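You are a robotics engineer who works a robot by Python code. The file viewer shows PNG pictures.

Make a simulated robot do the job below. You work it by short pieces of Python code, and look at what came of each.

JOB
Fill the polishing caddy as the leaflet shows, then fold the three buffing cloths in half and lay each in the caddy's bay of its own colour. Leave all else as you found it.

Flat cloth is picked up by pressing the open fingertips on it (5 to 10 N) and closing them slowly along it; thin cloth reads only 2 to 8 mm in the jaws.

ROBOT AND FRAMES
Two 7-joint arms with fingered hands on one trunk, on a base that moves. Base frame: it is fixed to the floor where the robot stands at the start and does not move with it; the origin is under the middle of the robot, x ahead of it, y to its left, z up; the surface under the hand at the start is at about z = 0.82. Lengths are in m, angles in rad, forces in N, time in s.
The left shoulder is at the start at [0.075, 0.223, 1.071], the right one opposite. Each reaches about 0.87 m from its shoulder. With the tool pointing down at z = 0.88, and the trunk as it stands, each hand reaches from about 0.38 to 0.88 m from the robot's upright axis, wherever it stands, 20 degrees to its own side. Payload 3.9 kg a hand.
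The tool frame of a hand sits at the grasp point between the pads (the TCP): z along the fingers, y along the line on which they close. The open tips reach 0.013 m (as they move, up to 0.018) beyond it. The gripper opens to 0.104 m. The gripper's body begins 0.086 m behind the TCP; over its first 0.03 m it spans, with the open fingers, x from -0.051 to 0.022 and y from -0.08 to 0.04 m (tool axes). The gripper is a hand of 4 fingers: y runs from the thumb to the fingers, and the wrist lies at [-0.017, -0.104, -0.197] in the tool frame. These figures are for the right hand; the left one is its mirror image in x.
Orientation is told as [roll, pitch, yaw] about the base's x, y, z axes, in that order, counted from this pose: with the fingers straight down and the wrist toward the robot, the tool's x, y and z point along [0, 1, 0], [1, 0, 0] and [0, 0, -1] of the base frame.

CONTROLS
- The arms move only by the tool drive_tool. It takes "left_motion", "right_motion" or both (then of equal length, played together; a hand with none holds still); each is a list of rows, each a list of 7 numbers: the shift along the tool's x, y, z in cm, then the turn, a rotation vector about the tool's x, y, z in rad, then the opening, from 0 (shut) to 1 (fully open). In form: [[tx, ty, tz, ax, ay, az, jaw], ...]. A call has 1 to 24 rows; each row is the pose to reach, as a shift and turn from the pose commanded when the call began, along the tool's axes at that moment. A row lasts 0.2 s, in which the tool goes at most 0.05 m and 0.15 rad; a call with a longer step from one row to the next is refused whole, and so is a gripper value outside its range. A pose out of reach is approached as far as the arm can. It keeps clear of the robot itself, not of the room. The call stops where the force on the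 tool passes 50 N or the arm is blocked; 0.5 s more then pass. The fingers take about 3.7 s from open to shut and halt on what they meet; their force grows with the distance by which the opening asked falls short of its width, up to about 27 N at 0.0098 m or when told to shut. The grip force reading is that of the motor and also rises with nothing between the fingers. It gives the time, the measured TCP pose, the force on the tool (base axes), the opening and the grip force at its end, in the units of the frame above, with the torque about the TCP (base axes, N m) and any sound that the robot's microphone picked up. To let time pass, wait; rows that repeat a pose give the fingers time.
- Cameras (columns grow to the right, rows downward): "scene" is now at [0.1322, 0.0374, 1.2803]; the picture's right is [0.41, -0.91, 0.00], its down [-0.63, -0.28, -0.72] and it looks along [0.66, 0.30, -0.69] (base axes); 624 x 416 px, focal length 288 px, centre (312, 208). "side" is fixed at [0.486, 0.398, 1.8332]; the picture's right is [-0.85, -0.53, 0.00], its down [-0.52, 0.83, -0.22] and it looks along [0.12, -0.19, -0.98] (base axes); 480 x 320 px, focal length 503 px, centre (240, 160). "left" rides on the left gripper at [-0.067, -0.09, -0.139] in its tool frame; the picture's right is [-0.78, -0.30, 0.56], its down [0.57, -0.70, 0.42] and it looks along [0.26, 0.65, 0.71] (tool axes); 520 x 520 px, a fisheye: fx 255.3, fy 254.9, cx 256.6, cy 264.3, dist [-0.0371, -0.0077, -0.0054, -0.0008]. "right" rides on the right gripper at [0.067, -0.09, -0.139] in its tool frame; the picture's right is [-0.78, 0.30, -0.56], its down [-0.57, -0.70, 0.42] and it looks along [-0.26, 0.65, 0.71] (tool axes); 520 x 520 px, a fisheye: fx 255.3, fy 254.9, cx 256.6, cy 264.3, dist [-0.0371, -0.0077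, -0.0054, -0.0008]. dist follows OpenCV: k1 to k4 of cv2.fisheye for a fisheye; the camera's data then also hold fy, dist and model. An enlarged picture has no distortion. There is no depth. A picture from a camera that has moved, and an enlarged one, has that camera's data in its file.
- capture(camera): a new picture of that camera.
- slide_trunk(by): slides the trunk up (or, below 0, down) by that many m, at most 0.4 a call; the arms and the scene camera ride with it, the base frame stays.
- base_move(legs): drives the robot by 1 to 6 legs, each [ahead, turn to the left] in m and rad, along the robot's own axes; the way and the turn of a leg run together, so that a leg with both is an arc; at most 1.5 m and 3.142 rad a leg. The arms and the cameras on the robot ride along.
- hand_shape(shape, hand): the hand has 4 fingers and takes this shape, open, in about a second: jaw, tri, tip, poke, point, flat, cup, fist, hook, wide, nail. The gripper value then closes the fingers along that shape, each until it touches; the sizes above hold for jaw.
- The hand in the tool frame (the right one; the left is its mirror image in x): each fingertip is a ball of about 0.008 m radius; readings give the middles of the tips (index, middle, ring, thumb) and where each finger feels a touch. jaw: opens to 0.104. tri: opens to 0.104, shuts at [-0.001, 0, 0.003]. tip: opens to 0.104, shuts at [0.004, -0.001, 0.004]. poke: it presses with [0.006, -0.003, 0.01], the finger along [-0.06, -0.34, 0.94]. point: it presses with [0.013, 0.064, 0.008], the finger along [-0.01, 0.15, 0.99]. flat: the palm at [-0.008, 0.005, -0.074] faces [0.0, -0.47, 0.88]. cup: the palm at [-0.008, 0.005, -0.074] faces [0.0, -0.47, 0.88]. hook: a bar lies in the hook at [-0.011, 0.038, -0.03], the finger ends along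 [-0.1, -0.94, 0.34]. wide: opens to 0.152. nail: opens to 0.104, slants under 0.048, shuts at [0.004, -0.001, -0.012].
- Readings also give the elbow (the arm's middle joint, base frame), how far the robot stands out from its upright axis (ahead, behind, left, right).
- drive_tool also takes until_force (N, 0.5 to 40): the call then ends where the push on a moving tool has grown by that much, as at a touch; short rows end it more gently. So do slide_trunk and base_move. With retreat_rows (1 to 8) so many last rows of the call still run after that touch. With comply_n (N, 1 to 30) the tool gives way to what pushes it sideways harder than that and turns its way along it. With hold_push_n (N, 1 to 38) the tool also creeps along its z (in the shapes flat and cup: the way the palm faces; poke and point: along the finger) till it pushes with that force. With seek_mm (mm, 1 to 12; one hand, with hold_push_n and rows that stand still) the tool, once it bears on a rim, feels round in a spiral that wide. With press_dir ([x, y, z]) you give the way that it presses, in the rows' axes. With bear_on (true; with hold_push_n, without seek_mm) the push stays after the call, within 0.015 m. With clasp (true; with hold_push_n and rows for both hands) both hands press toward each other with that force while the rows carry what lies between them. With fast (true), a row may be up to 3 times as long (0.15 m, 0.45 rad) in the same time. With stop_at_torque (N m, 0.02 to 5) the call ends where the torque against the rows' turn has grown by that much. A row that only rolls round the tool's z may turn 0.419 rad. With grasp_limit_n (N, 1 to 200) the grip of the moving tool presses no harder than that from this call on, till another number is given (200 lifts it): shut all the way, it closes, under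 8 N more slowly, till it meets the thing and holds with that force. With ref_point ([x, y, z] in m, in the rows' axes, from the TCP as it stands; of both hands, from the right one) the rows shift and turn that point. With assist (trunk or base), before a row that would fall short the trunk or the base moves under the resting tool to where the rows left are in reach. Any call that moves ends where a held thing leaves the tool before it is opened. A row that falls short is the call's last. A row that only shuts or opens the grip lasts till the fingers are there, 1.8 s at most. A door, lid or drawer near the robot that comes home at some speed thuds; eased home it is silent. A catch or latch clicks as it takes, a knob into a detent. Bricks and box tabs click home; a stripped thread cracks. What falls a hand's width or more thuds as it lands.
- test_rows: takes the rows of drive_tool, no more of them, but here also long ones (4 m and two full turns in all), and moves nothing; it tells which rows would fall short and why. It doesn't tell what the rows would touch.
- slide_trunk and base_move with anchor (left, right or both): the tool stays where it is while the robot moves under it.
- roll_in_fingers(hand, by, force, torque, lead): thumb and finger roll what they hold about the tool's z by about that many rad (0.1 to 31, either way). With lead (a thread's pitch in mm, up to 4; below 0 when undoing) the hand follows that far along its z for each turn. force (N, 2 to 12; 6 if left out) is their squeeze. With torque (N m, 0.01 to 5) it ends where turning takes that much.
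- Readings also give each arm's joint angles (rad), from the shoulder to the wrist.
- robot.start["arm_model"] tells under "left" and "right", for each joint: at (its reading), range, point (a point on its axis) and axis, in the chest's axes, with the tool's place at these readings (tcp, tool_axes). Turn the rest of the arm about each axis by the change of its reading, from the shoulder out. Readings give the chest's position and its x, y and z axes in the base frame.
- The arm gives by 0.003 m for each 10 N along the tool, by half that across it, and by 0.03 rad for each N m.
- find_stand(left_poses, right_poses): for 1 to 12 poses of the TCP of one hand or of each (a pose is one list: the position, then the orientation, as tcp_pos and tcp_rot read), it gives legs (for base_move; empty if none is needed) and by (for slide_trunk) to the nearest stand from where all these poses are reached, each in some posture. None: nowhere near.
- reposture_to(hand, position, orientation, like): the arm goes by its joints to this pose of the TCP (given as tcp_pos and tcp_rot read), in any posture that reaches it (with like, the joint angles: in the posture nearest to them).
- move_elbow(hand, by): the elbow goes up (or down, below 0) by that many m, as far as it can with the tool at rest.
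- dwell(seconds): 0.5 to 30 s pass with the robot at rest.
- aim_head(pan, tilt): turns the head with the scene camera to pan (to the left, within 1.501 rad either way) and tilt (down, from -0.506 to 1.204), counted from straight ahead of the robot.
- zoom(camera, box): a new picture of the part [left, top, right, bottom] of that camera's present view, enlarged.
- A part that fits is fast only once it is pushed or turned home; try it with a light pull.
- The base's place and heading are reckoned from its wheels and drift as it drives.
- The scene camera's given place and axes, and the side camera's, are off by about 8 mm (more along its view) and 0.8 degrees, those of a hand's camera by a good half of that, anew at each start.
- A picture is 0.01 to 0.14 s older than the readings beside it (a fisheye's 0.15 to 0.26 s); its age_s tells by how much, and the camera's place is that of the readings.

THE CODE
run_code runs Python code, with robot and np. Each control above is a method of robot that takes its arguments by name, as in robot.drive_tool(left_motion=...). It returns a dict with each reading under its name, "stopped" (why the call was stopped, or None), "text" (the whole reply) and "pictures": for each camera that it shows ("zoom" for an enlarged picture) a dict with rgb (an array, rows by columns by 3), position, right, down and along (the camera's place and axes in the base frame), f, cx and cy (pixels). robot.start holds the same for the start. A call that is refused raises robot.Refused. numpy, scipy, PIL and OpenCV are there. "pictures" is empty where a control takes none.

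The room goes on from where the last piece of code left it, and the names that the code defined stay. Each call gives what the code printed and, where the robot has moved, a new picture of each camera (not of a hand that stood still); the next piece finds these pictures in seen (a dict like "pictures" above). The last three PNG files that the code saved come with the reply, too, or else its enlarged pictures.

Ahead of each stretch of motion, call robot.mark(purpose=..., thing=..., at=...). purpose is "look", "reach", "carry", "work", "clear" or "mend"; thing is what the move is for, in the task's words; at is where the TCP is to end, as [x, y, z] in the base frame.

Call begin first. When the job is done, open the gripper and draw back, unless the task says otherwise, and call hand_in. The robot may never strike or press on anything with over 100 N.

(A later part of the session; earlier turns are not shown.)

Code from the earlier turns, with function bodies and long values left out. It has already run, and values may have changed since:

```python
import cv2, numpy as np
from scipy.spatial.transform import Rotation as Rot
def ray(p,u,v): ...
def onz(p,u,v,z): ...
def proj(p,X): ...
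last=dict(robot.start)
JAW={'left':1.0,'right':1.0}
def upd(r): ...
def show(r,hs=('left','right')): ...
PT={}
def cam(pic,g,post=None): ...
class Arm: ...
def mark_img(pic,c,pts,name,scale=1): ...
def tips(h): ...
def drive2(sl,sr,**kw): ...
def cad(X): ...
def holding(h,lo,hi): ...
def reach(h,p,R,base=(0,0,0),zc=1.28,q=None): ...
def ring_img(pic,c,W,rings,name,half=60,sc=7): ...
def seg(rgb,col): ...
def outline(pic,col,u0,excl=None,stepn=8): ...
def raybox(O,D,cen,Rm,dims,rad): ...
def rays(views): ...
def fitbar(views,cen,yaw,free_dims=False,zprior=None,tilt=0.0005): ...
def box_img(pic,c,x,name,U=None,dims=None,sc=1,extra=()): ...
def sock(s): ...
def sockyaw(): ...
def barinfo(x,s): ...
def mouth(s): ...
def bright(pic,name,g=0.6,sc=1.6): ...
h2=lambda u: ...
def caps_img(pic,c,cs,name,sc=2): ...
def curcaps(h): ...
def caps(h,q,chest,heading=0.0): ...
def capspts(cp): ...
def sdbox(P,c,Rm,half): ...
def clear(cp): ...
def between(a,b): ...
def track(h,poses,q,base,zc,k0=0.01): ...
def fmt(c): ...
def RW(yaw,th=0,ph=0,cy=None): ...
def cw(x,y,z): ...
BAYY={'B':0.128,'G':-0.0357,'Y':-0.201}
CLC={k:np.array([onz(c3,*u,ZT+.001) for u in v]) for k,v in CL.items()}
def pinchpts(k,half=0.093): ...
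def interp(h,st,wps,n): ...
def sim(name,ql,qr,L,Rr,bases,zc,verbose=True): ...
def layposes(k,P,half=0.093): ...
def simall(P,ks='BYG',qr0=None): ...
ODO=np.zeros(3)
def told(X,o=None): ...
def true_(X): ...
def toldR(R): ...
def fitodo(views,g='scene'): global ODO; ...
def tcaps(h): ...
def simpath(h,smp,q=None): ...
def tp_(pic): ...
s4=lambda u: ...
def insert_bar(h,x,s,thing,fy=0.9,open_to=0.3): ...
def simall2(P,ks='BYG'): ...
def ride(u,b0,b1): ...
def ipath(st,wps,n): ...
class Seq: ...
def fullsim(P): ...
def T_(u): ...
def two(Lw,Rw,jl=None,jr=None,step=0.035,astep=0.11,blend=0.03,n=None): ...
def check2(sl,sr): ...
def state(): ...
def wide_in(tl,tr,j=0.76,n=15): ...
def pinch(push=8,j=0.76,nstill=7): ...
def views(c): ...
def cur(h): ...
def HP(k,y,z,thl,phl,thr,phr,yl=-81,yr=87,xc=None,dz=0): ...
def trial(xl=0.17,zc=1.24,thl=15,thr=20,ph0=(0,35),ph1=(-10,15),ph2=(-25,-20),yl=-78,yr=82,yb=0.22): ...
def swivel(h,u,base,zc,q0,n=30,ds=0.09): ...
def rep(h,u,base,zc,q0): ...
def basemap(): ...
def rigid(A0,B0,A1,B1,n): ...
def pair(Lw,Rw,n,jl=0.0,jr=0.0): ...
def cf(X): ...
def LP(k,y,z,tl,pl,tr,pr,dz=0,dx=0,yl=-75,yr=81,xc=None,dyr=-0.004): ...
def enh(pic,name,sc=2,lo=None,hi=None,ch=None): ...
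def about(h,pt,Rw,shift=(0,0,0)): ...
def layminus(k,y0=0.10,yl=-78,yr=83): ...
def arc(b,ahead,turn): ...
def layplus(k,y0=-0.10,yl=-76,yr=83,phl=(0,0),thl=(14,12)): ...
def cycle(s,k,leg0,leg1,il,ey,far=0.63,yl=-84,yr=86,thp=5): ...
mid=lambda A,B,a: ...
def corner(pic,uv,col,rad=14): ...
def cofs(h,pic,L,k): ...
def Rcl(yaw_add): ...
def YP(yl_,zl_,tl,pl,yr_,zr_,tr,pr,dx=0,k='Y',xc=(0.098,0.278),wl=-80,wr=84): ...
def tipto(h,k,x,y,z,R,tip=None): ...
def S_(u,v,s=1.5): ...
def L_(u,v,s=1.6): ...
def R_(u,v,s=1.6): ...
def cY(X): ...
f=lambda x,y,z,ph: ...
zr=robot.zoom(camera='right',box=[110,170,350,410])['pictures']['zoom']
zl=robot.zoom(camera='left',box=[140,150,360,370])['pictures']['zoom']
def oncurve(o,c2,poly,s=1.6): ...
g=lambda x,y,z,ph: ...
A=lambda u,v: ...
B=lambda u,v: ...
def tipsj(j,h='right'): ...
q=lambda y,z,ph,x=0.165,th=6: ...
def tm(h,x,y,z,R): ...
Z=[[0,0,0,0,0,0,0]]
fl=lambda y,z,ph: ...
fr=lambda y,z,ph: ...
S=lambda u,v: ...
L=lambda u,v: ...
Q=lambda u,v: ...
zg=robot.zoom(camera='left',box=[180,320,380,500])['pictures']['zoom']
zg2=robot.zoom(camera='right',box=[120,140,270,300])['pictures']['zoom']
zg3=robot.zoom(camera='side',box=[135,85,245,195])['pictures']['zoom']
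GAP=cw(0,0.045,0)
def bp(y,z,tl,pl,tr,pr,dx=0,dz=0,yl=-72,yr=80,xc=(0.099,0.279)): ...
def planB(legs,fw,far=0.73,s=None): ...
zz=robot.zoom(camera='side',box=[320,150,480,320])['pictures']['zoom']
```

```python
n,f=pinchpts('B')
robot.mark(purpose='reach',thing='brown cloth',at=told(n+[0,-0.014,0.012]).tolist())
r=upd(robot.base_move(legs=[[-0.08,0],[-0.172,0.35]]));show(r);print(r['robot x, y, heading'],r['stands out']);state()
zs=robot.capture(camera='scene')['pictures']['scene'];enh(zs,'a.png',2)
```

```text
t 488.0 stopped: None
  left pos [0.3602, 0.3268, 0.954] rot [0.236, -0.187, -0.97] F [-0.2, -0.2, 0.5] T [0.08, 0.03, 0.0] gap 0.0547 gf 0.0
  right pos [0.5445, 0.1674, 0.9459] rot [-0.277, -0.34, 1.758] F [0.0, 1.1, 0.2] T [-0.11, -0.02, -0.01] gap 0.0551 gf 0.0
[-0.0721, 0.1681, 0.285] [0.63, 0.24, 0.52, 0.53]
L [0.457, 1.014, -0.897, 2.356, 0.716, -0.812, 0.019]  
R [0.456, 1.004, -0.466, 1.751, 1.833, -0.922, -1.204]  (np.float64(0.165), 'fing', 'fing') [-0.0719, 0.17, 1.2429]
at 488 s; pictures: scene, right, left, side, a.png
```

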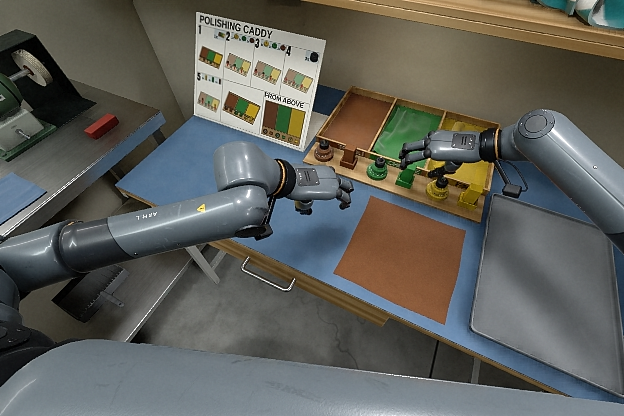

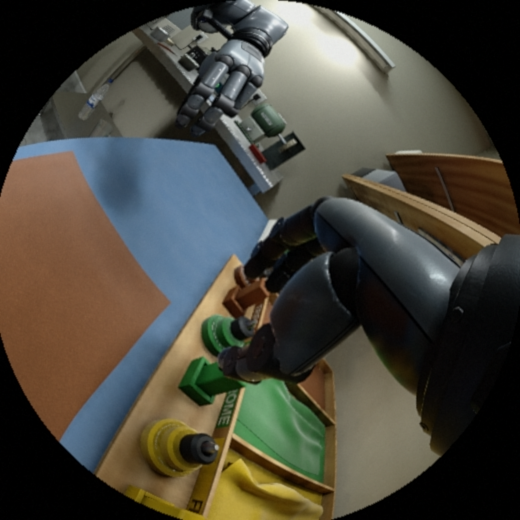

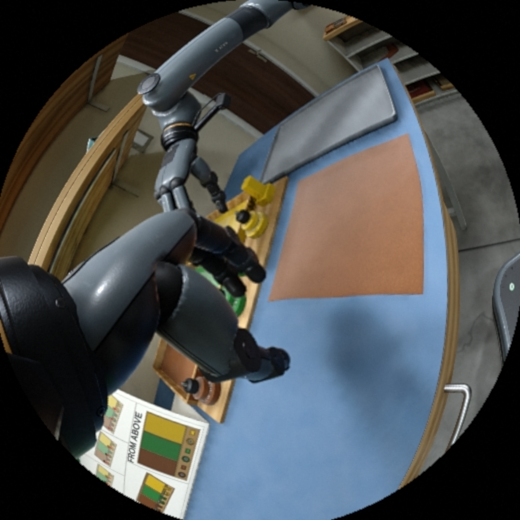

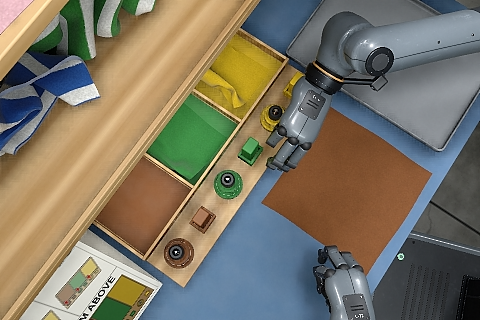

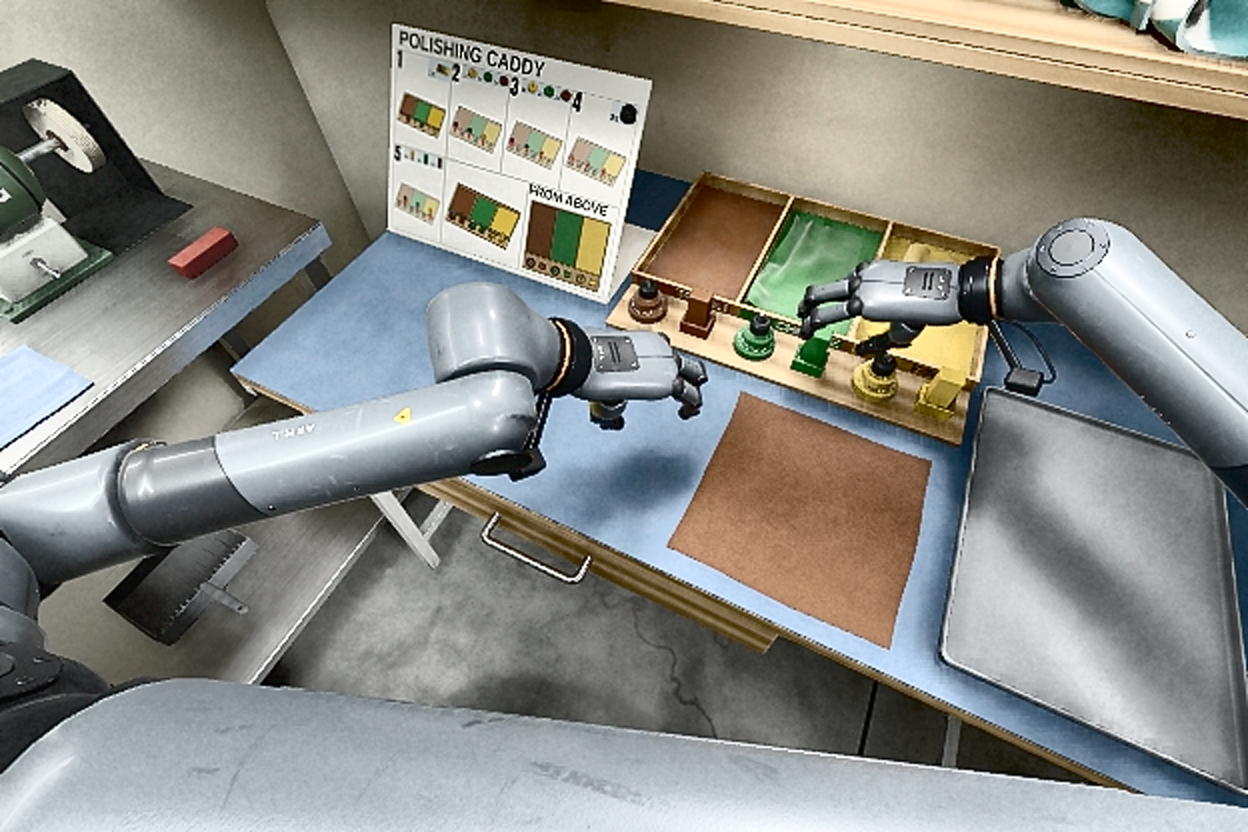

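```python
z=robot.zoom(camera='scene',box=[320,185,480,335])['pictures']['zoom']
c=cam(z,'scene');Lc=[]
for i,X in enumerate(CLC['B']):
    u=proj(c,told(X));q=corner(z,u,'B');q=corner(z,q,'B');print(i,np.round(u,1),np.round(q,1),np.round(onz(c,*q,0.8195)-told(X),4));Lc.append((X,q))
mark_img(z,c,[told(X) for X in CLC['B']],'a.png',2)
c0=cam(zs,'scene')
for uv in [(590,560),(578,581),(483,537),(497,515),(775,637)]: print(uv,np.round(true_(onz(c0,uv[0]/2,uv[1]/2,0.77)),3))
for uv in [(232,372),(600,548),(900,672)]: print('edge',uv,np.round(true_(onz(c0,uv[0]/2,uv[1]/2,0.8185)),3))
zq=robot.zoom(camera='side',box=[250,95,440,285])['pictures']['zoom'];cq=cam(zq,'side')
mark_img(zq,cq,list(CLC['B']),'b.png',2)
```

```text
0 [226.   28.8] [229.9  27.8] [ 0.0026 -0.0032 -0.    ]
1 [489.3 124.8] [494.7 126.3] [ 0.0002 -0.0046 -0.    ]
2 [434.9 384.2] [435.8 388.6] [-0.003 -0.001 -0.   ]
3 [126.8 244. ] [125.3 244. ] [-0.0004  0.0011 -0.    ]
(590, 560) [0.246 0.357 0.77 ]
(578, 581) [0.217 0.359 0.77 ]
(483, 537) [0.221 0.493 0.77 ]
(497, 515) [0.254 0.492 0.77 ]
(775, 637) [0.245 0.128 0.77 ]
edge (232, 372) [0.285 0.931 0.819]
edge (600, 548) [0.248 0.342 0.819]
edge (900, 672) [0.245 0.01  0.819]
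at 488 s; pictures: a.png, b.png
```

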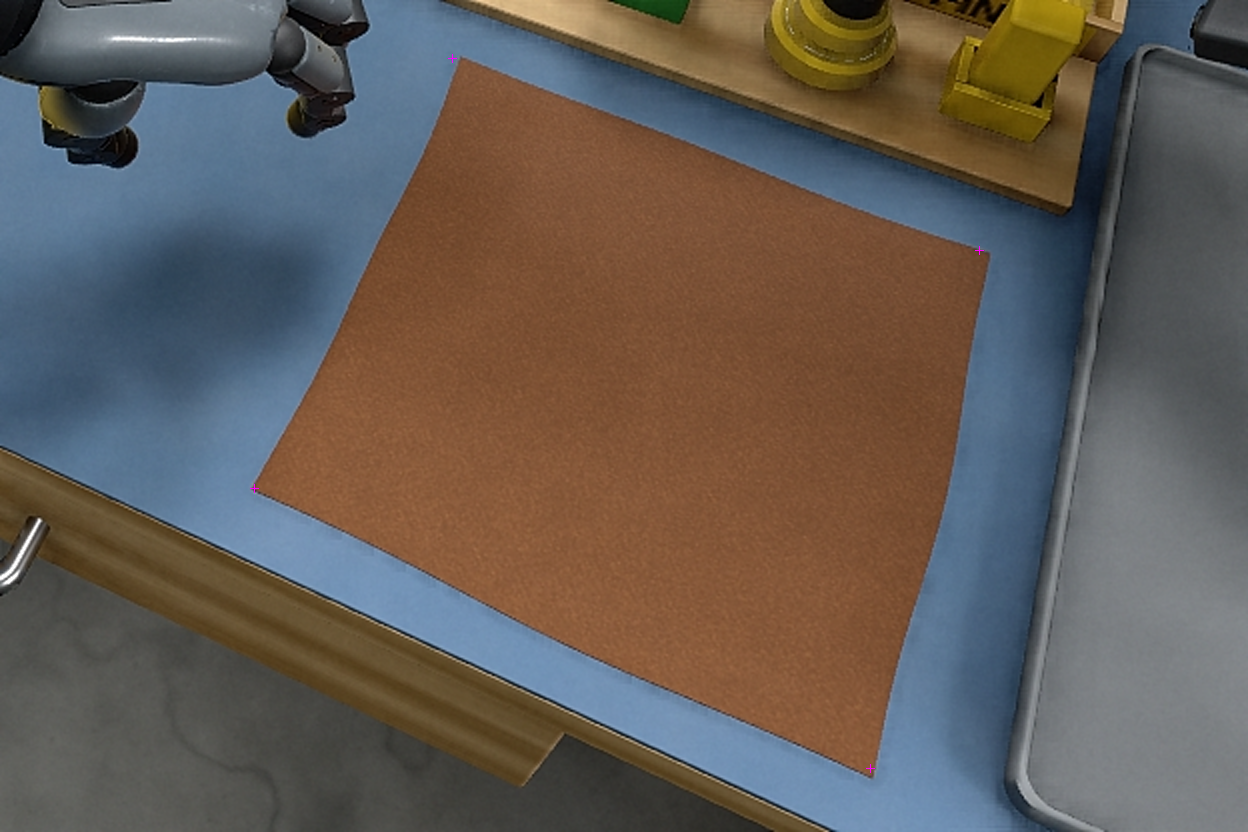

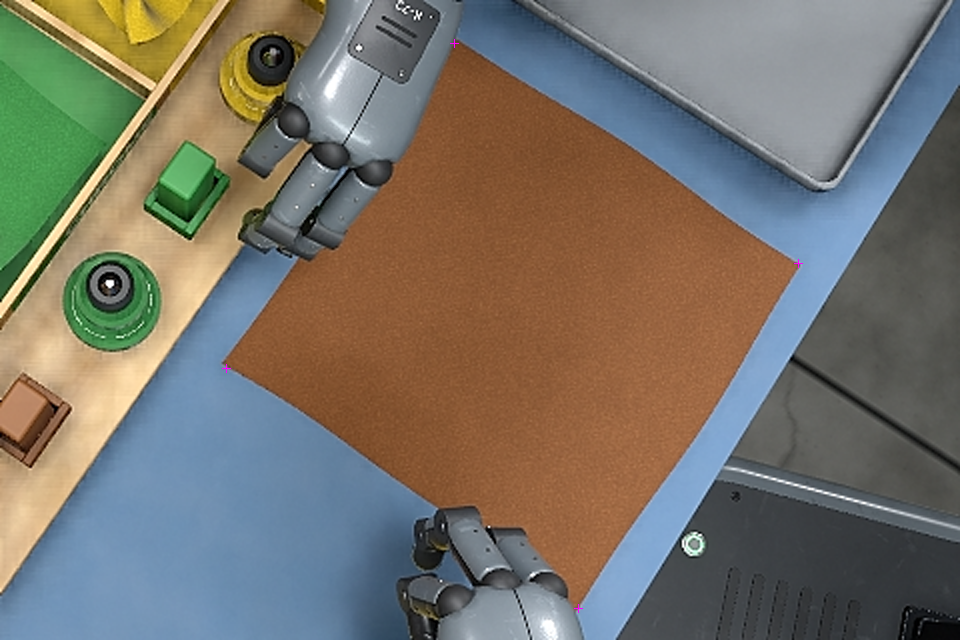

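```python
fitodo([(z,Lc)])
def outline(pic,c,zz=0.8195):
    im=pic['rgb'].astype(np.float32);g=cv2.GaussianBlur(im[...,0]-im[...,2],(0,0),1.0)
    m=(g>5).astype(np.uint8);n_,lab=cv2.connectedComponents(m)
    u=proj(c,told(np.mean(CLC['B'],axis=0))).astype(int);m=(lab==lab[u[1],u[0]]).astype(np.uint8)
    ct=max(cv2.findContours(m,cv2.RETR_EXTERNAL,cv2.CHAIN_APPROX_NONE)[0],key=len)[:,0]
    return np.array([onz(c,*p,zz) for p in ct])
O=np.array([true_(p) for p in outline(z,c)])
cc=CLC['B'];fm=(cc[0]+cc[1])/2;nm_=(cc[2]+cc[3])/2;MB=(fm+nm_)/2;UB=(fm-nm_)/np.linalg.norm(fm-nm_);VB=np.array([-UB[1],UB[0],0]);AB=np.arctan2(UB[1],UB[0]);print(MB,AB)
uv=np.c_[(O-MB)@UB,(O-MB)@VB]
for u0 in np.linspace(-0.11,0.11,9):
    s_=uv[np.abs(uv[:,0]-u0)<0.003,1];print(round(u0,3),np.round([s_[s_>0].mean(),s_[s_<0].mean(),(s_[s_>0].mean()+s_[s_<0].mean())/2,s_[s_>0].mean()-s_[s_<0].mean()],4))
for v0 in (-0.1,-0.05,-0.014,0.05,0.1):
    s_=uv[np.abs(uv[:,1]-v0)<0.003,0];print('v',v0,np.round([s_[s_>0].mean(),s_[s_<0].mean()],4))
```

```text
ODO [ 0.0012  0.0042 -0.018 ] [ 0.   1.7 -1.5  1.9 -0.5 -1.2  2.7 -0.4]
[0.395  0.1428 0.8195] -0.0456099210120294
-0.11 [ 0.1255 -0.1248  0.0004  0.2503]
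-0.082 [ 0.1236 -0.1248 -0.0006  0.2484]
-0.055 [ 0.1224 -0.1261 -0.0019  0.2485]
-0.027 [ 0.1224 -0.128  -0.0028  0.2504]
0.0 [ 0.1226 -0.1289 -0.0031  0.2515]
0.028 [ 0.1222 -0.1283 -0.003   0.2505]
0.055 [ 0.1216 -0.1267 -0.0026  0.2483]
0.082 [ 0.1221 -0.1257 -0.0018  0.2478]
0.11 [ 0.124  -0.1254 -0.0007  0.2494]
v -0.1 [ 0.1227 -0.1251]
v -0.05 [ 0.1221 -0.1267]
v -0.014 [ 0.1235 -0.1276]
v 0.05 [ 0.1247 -0.1244]
v 0.1 [ 0.1252 -0.1229]
at 488 s; pictures: none, as the robot has not moved
```

```python
PN=MB+UB*-0.097+VB*-0.0142;PF=MB+UB*0.094+VB*-0.0153
RLp=RW(-87,4,0,AB);RRp=RW(88,4,0,AB)
pl,Rl=cur('left');pr,Rr=cur('right')
Lw=[(PN+[0.012,0.04,0.09],mid(Rl,RLp,0.75)),(PN+[0,0,0.045],RLp)]
Rw=[(PF+[0.008,0.008,0.09],mid(Rr,RRp,0.75)),(PF+[0,0,0.045],RRp)]
sl,sr=pair(Lw,Rw,10,0.53,0.53)
if check2(sl,sr):
    r=drive2(sl,sr)
    pL=robot.capture(camera='left')['pictures']['left'];pR=robot.capture(camera='right')['pictures']['right']
    for h,pic,nm in(('left',pL,'a.png'),('right',pR,'b.png')):
        c_=cam(pic,h);print(h,[np.round(proj(c_,told(X)),0) for X in CLC['B']]);mark_img(pic,c_,[told(X) for X in CLC['B']],nm,2)
```

```text
model    err 0.000 0.000 marg 0.16 0.55 Rrow 0.057(palm2)
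      [ 0.8   0.48 -1.29  1.99  1.03 -0.99 -0.35] [ 0.41  1.12 -0.7   1.93  1.39 -0.87 -0.6 ]
10 every row is in reach
t 490.5 stopped: None
  left pos [0.3008, 0.1318, 0.864] rot [0.07, 0.0, -1.583] F [-0.1, 0.4, 0.0] T [-0.02, 0.0, 0.01] gap 0.0547 gf 0.1
  right pos [0.4911, 0.1187, 0.8648] rot [-0.07, 0.0, 1.471] F [0.2, -0.2, 1.0] T [-0.04, 0.02, 0.01] gap 0.0551 gf 0.1
left [array([178., 488.]), array([153., 328.]), array([278., 227.]), array([376., 465.])]
right [array([281., 241.]), array([205., 459.]), array([-35., 275.]), array([123., 120.])]
at 490 s; pictures: scene, right, left, side, a.png, b.png
```

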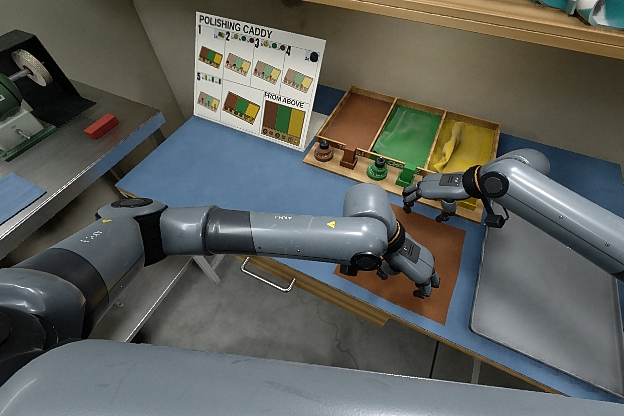

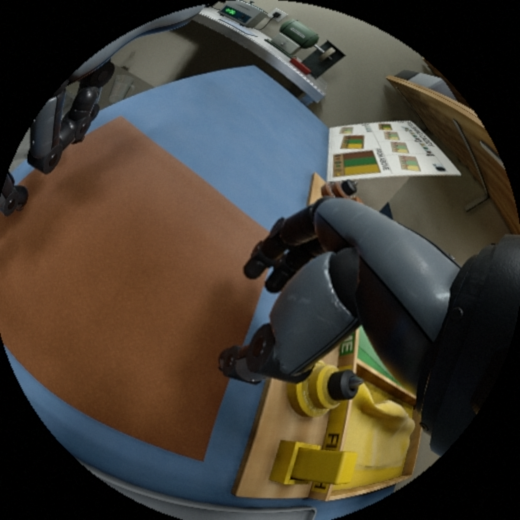

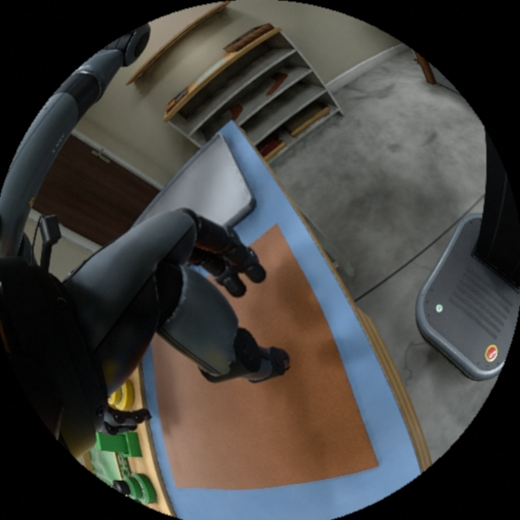

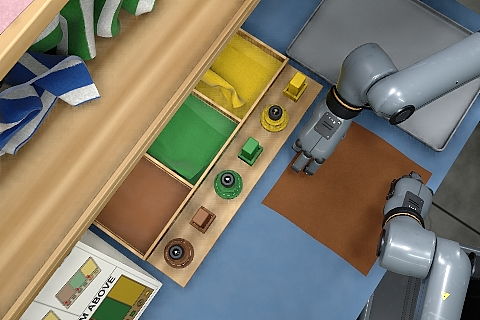

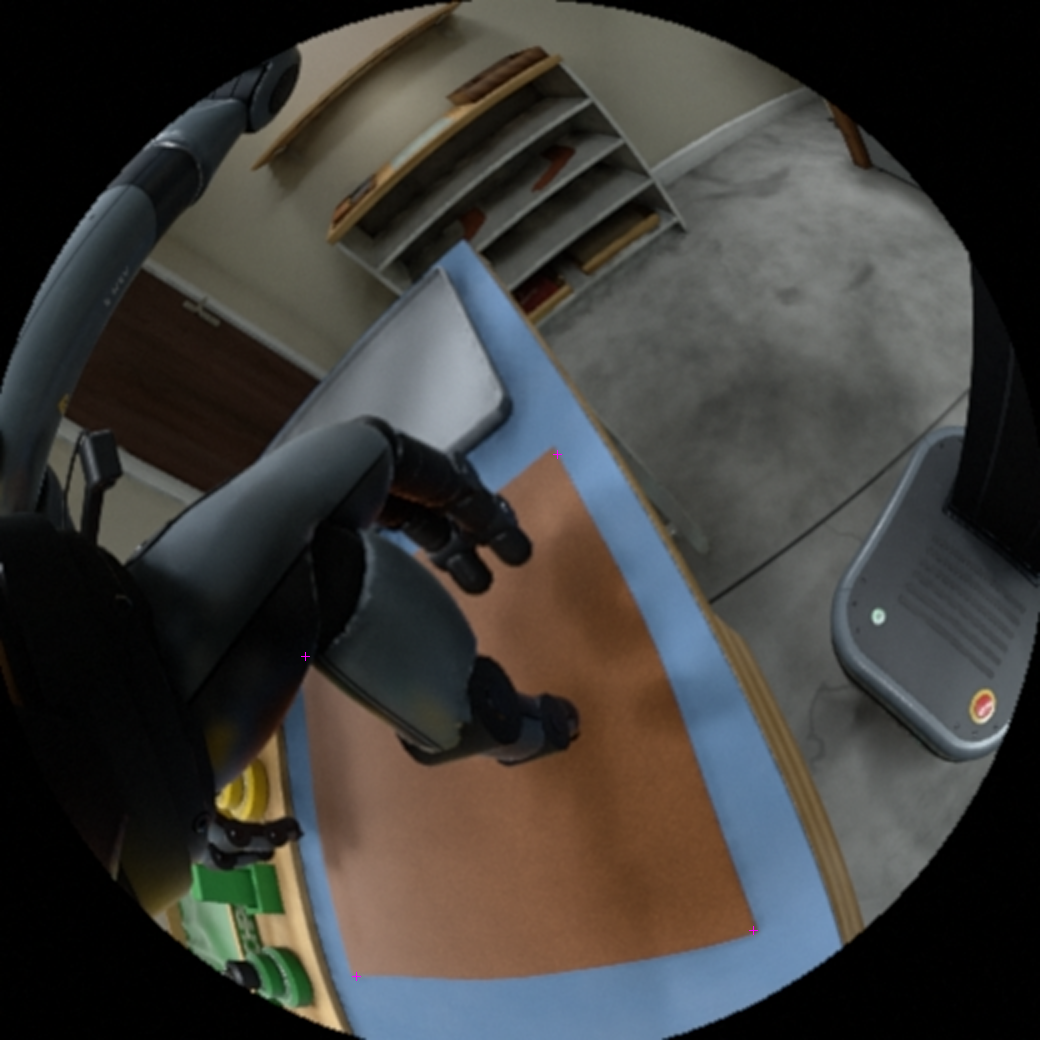

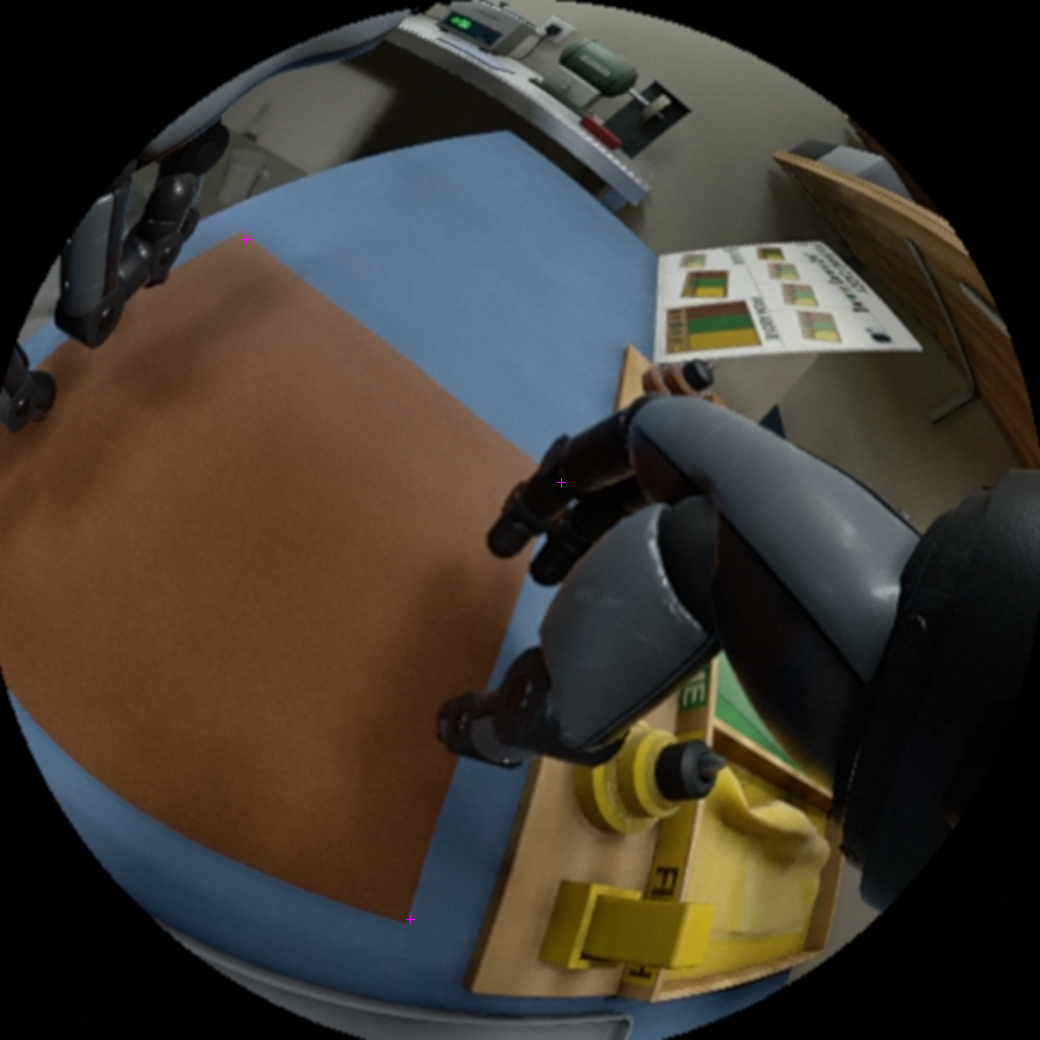

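```python
cofs('left',pL,[(0,(178,488)),(2,(278,225)),(3,(378,466))],'B')
cofs('right',pR,[(1,(205,460)),(3,(121,117))],'B')
cL=cam(pL,'left');b=basemap();Bm=Rot.from_euler('z',b[2]).as_matrix()
toB=lambda X:np.round(Bm.T@(X-[b[0],b[1],0]),3)
o,dd=ray(cL,878/2,617/2);o=true_(o);dd=Rot.from_euler('z',-ODO[2]).as_matrix()@dd
o2,d2=ray(cq,693/2,543/2)
A_=np.zeros((3,3));b_=np.zeros(3)
for oo,d_ in((o,dd),(o2,d2)):
    M_=np.eye(3)-np.outer(d_,d_);A_+=M_;b_+=M_@oo
X=np.linalg.solve(A_,b_);print('LED',toB(X),np.linalg.norm(np.cross(X-o,dd)))
root=toB(true_(onz(cL,945/2,510/2,X[2])));print('root',root,toB(true_(onz(cL,1036/2,580/2,X[2]))))
for uv in [(960,450),(972,370),(970,265)]:
    o,dd=ray(cL,uv[0]/2,uv[1]/2);o=Bm.T@(true_(o)-[b[0],b[1],0]);dd=Bm.T@Rot.from_euler('z',-ODO[2]).as_matrix()@dd
    print(uv,np.round(o+dd*(root[1]-o[1])/dd[1],3))
```

```text
left FL [175.6 487.3] [ 0.0049 -0.0008  0.0005]
left NR [276.3 222.9] [-0.0005 -0.0066  0.0005]
left NL [378.3 465.5] [-0.0013  0.0012  0.0005]
right FR [202.8 460.9] [-0.0019 -0.0017  0.0005]
right NL [120.5 115.1] [-0.0082  0.0043  0.0005]
LED [ 0.129 -0.124  0.185] 0.0012038706638654645
root [-0.092 -0.115  0.185] [-0.097  0.119  0.185]
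(960, 450) [-0.115 -0.115  0.343]
(972, 370) [-0.134 -0.115  0.501]
(970, 265) [-0.129 -0.115  0.671]
at 490 s; pictures: none, as the robot has not moved
```

```python
oL=np.array([-0.001,-0.002,0]);oR=np.array([-0.003,-0.001,0])
sl,sr=pair([(PN*[1,1,0]+oL+[0,0,0.8365],RLp)],[(PF*[1,1,0]+oR+[0,0,0.8365],RRp)],3,0.53,0.53)
r=drive2(sl,sr)
ZJ=[[0,0,0,0,0,0,0.53]]
r=upd(robot.drive_tool(left_motion=ZJ*7,right_motion=ZJ*7,hold_push_n=8));show(r)
for h in('left','right'): print(h,[np.round([(true_(t)-MB)@UB,(true_(t)-MB)@VB,t[2]],4) for t in tips(h)],[ (k,v) for k,v in r.items() if 'touch' in k and h in k])
```

```text
t 491.4 stopped: None
  left pos [0.2996, 0.1299, 0.8369] rot [0.07, -0.001, -1.581] F [-0.1, 0.1, 0.1] T [0.03, -0.01, 0.02] gap 0.0547 gf 0.1
  right pos [0.4891, 0.1182, 0.8363] rot [-0.07, 0.0, 1.471] F [0.1, 0.0, 0.7] T [-0.06, 0.0, 0.0] gap 0.0551 gf 0.0
t 493.3 stopped: None
  left pos [0.3001, 0.1286, 0.8319] rot [0.075, -0.009, -1.581] F [0.3, -0.1, 9.8] T [0.07, 0.08, 0.04] gap 0.0547 gf 0.1
  right pos [0.4895, 0.1183, 0.8294] rot [-0.073, -0.002, 1.471] F [-1.5, -1.6, 8.6] T [-0.07, 0.09, 0.03] gap 0.0569 gf 0.2
left [array([-0.1056, -0.0533,  0.8272]), array([-0.0847, -0.0515,  0.8296]), array([-0.0726, -0.0082,  0.8882]), array([-0.0994,  0.0178,  0.8284])] [('left_touch', [None, None, None, [-0.0032, -0.0411, 0.0134]])]
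right [array([0.0838, 0.0193, 0.8249]), array([0.1045, 0.0201, 0.8263]), array([ 0.1182, -0.0236,  0.8859]), array([ 0.0908, -0.0529,  0.8258])] [('right_touch', [[0.016, 0.0367, 0.0129], None, None, None])]
at 493 s; pictures: scene, right, left, side
```

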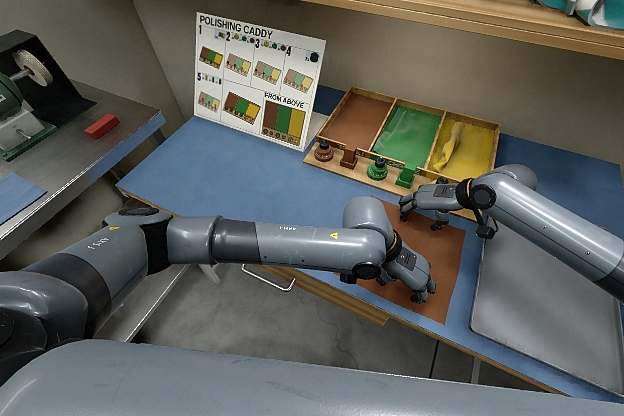

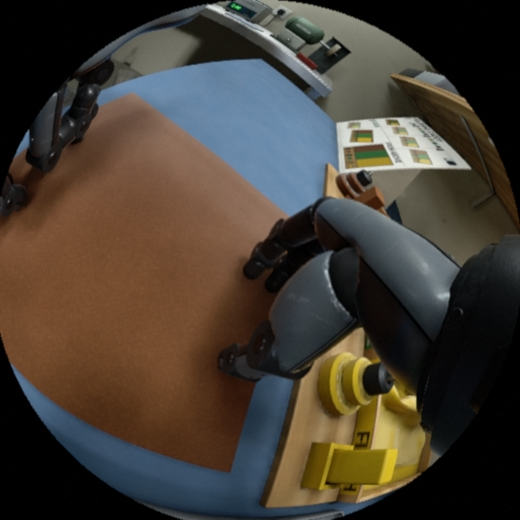

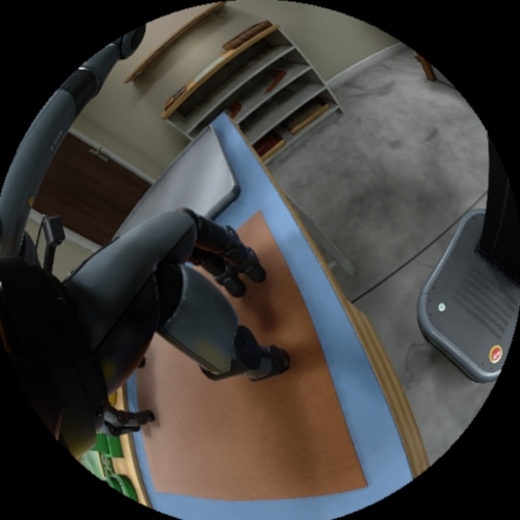

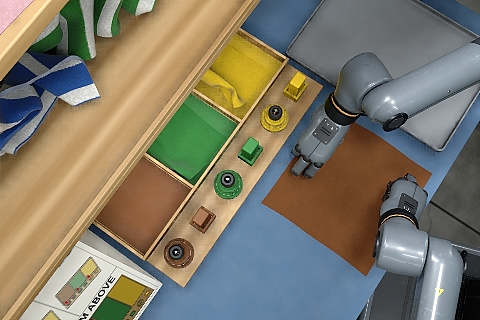

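```python
robot.mark(purpose='work',thing='brown cloth',at=last['left_tcp_pos'])
r=upd(robot.drive_tool(left_motion=Z*3,right_motion=Z*3));JAW['left']=JAW['right']=0.0;show(r)
print(r['left_touch'],r['right_touch'],r['left_fingertips'],r['right_fingertips'])
zl=robot.zoom(camera='left',box=[170,220,370,420])['pictures']['zoom'];bright(zl,'a.png',sc=1.5)
zr=robot.zoom(camera='right',box=[130,210,330,410])['pictures']['zoom'];bright(zr,'b.png',sc=1.5)
zs=robot.zoom(camera='scene',box=[320,185,480,335])['pictures']['zoom'];enh(zs,'c.png',1.8)
```

```text
t 496.4 stopped: None
  left pos [0.2996, 0.1275, 0.831] rot [0.072, -0.016, -1.583] F [0.2, -3.4, 6.8] T [-0.16, 0.07, 0.04] gap 0.0072 gf 26.7
  right pos [0.49, 0.1188, 0.8283] rot [-0.073, -0.007, 1.471] F [0.5, 1.2, 6.1] T [0.0, 0.04, 0.0] gap 0.0068 gf 26.8
Traceback (most recent call last):
  File "code239", line 3, in <module>
    print(r['left_touch'],r['right_touch'],r['left_fingertips'],r['right_fingertips'])
                          ~^^^^^^^^^^^^^^^
KeyError: 'right_touch'
at 496 s; pictures: scene, right, left, side
```

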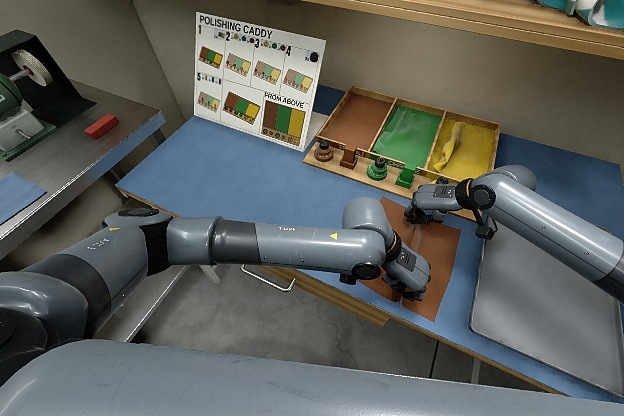

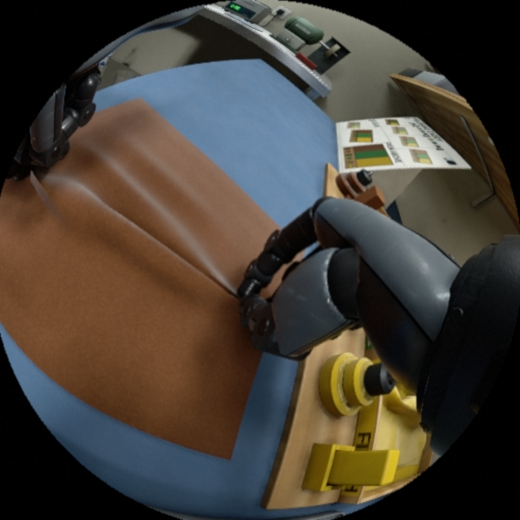

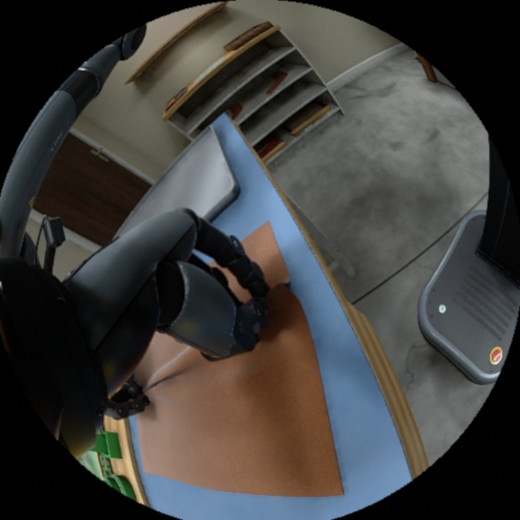

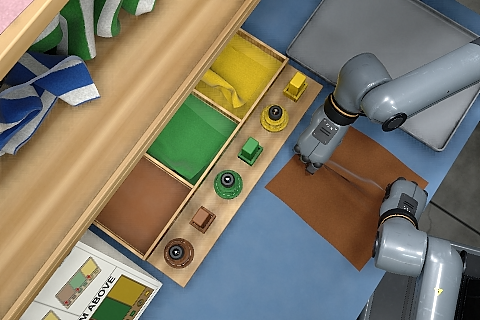

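```python
print(last['left_fingertips'],last['right_fingertips'])
zl=robot.zoom(camera='left',box=[170,220,370,420])['pictures']['zoom'];bright(zl,'a.png',sc=1.5)
zr=robot.zoom(camera='right',box=[130,210,330,410])['pictures']['zoom'];bright(zr,'b.png',sc=1.5)
zs=robot.zoom(camera='scene',box=[340,185,480,335])['pictures']['zoom'];enh(zs,'c.png',1.8)
```

```text
[[-0.0083, 0.0164, 0.0035], [0.0111, -0.0122, -0.0042], [0.0299, -0.0059, -0.0613], [-0.003, 0.0029, -0.0047]] [[0.0075, 0.0134, 0.0018], [-0.0115, -0.0125, -0.0042], [-0.03, -0.0058, -0.0617], [0.0034, 0.0017, -0.0041]]
at 496 s; pictures: a.png, b.png, c.png
```

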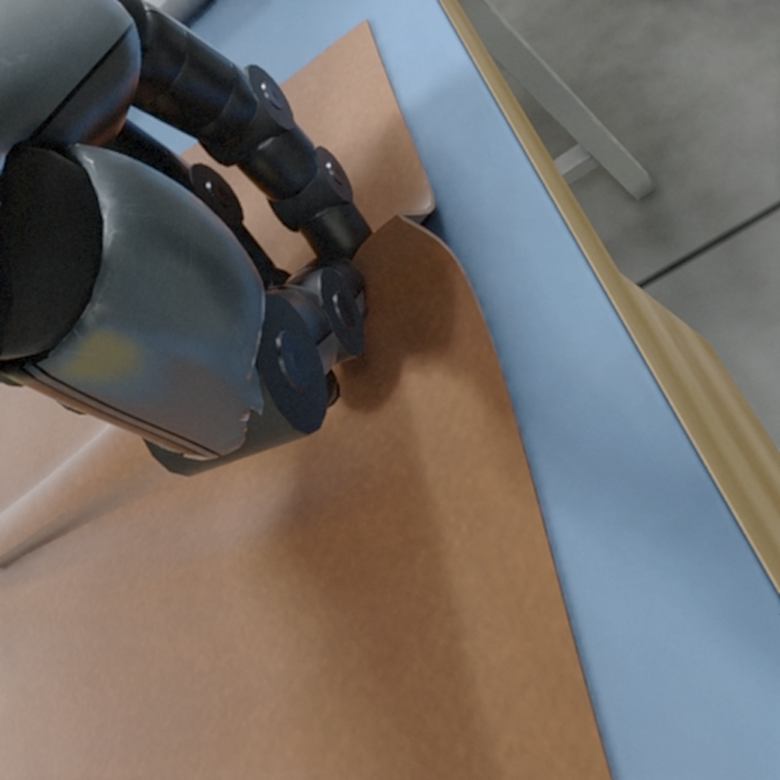

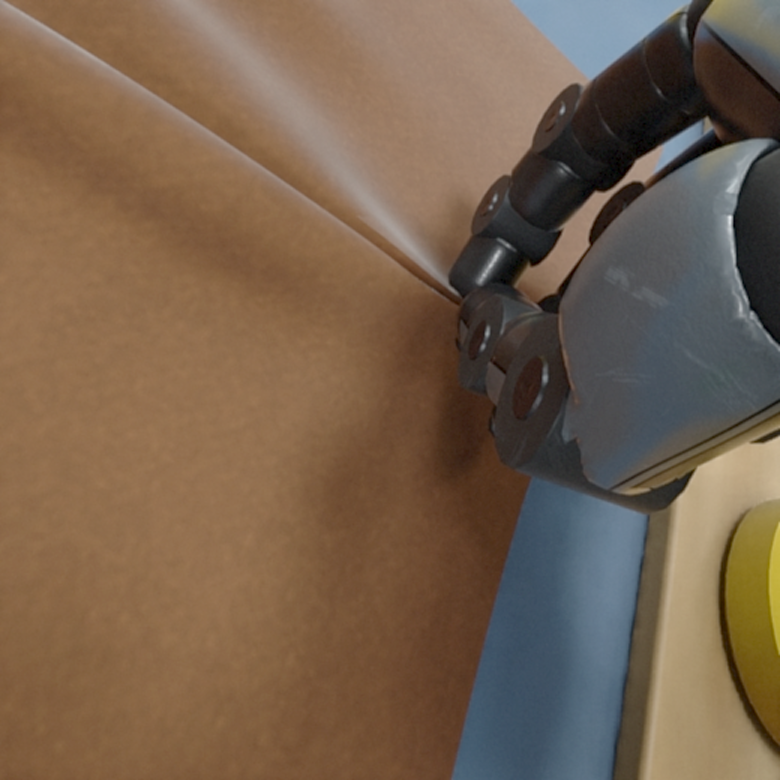

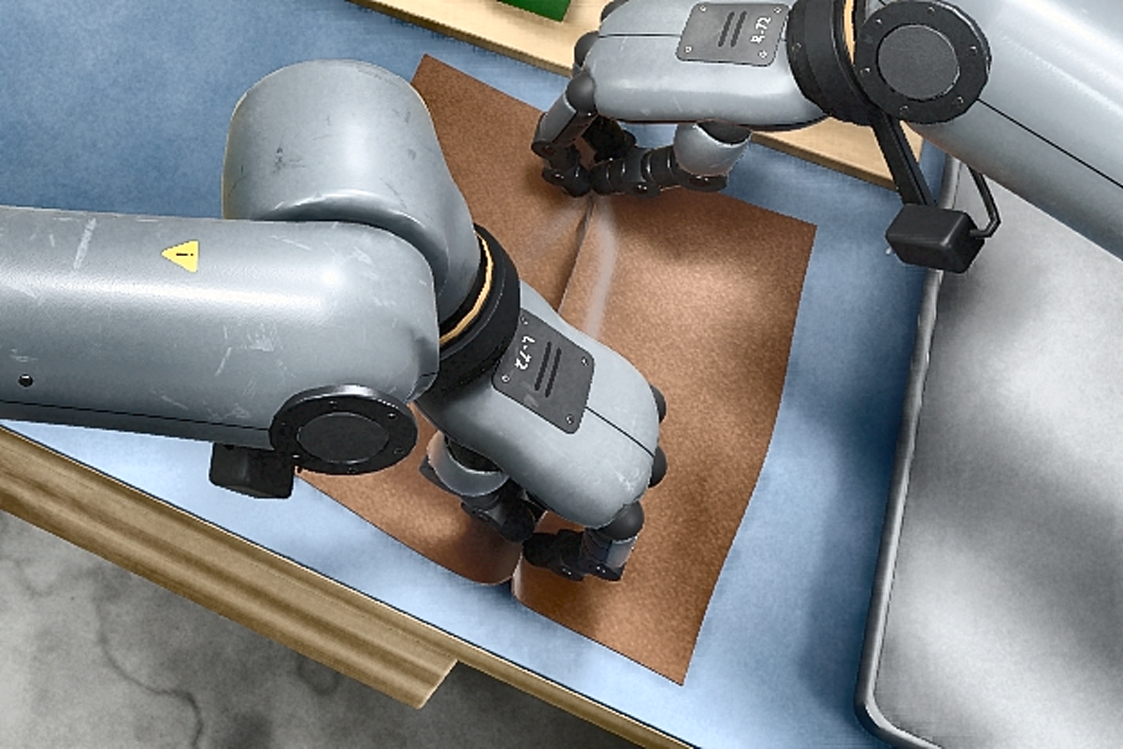

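```python
pl,Rl=cur('left');pr,Rr=cur('right')
robot.mark(purpose='carry',thing='brown cloth',at=told(cw(0.099,BAYY['B']+0.042,0.85)).tolist())
sl,sr=pair([(pl+[0.001,0,0.027],Rl)],[(pr+[-0.002,0,0.029],Rr)],4,0,0)
r=drive2(sl,sr)
print(last['left_fingertips'],last['right_fingertips'])
zl=robot.zoom(camera='left',box=[170,220,370,420])['pictures']['zoom'];bright(zl,'a.png',sc=1.5)
zr=robot.zoom(camera='right',box=[130,210,330,410])['pictures']['zoom'];bright(zr,'b.png',sc=1.5)
zs=robot.zoom(camera='scene',box=[340,185,480,335])['pictures']['zoom'];enh(zs,'c.png',1.8)
```

```text
t 497.6 stopped: None
  left pos [0.3016, 0.13, 0.8538] rot [0.07, -0.007, -1.581] F [0.1, 0.1, 0.2] T [0.01, 0.02, -0.01] gap 0.005 gf 26.8
  right pos [0.4881, 0.1179, 0.8541] rot [-0.072, -0.003, 1.471] F [0.2, -0.1, 0.5] T [-0.02, 0.02, 0.0] gap 0.0047 gf 26.6
[[-0.0076, 0.0153, 0.0022], [0.0111, -0.0122, -0.0042], [0.0305, -0.0039, -0.064], [-0.0014, 0.0041, -0.005]] [[0.0088, 0.0132, 0.0036], [-0.0115, -0.0125, -0.0042], [-0.0296, -0.0053, -0.0651], [0.0032, 0.0022, -0.0029]]
at 498 s; pictures: scene, right, left, side, a.png, b.png, c.png
```

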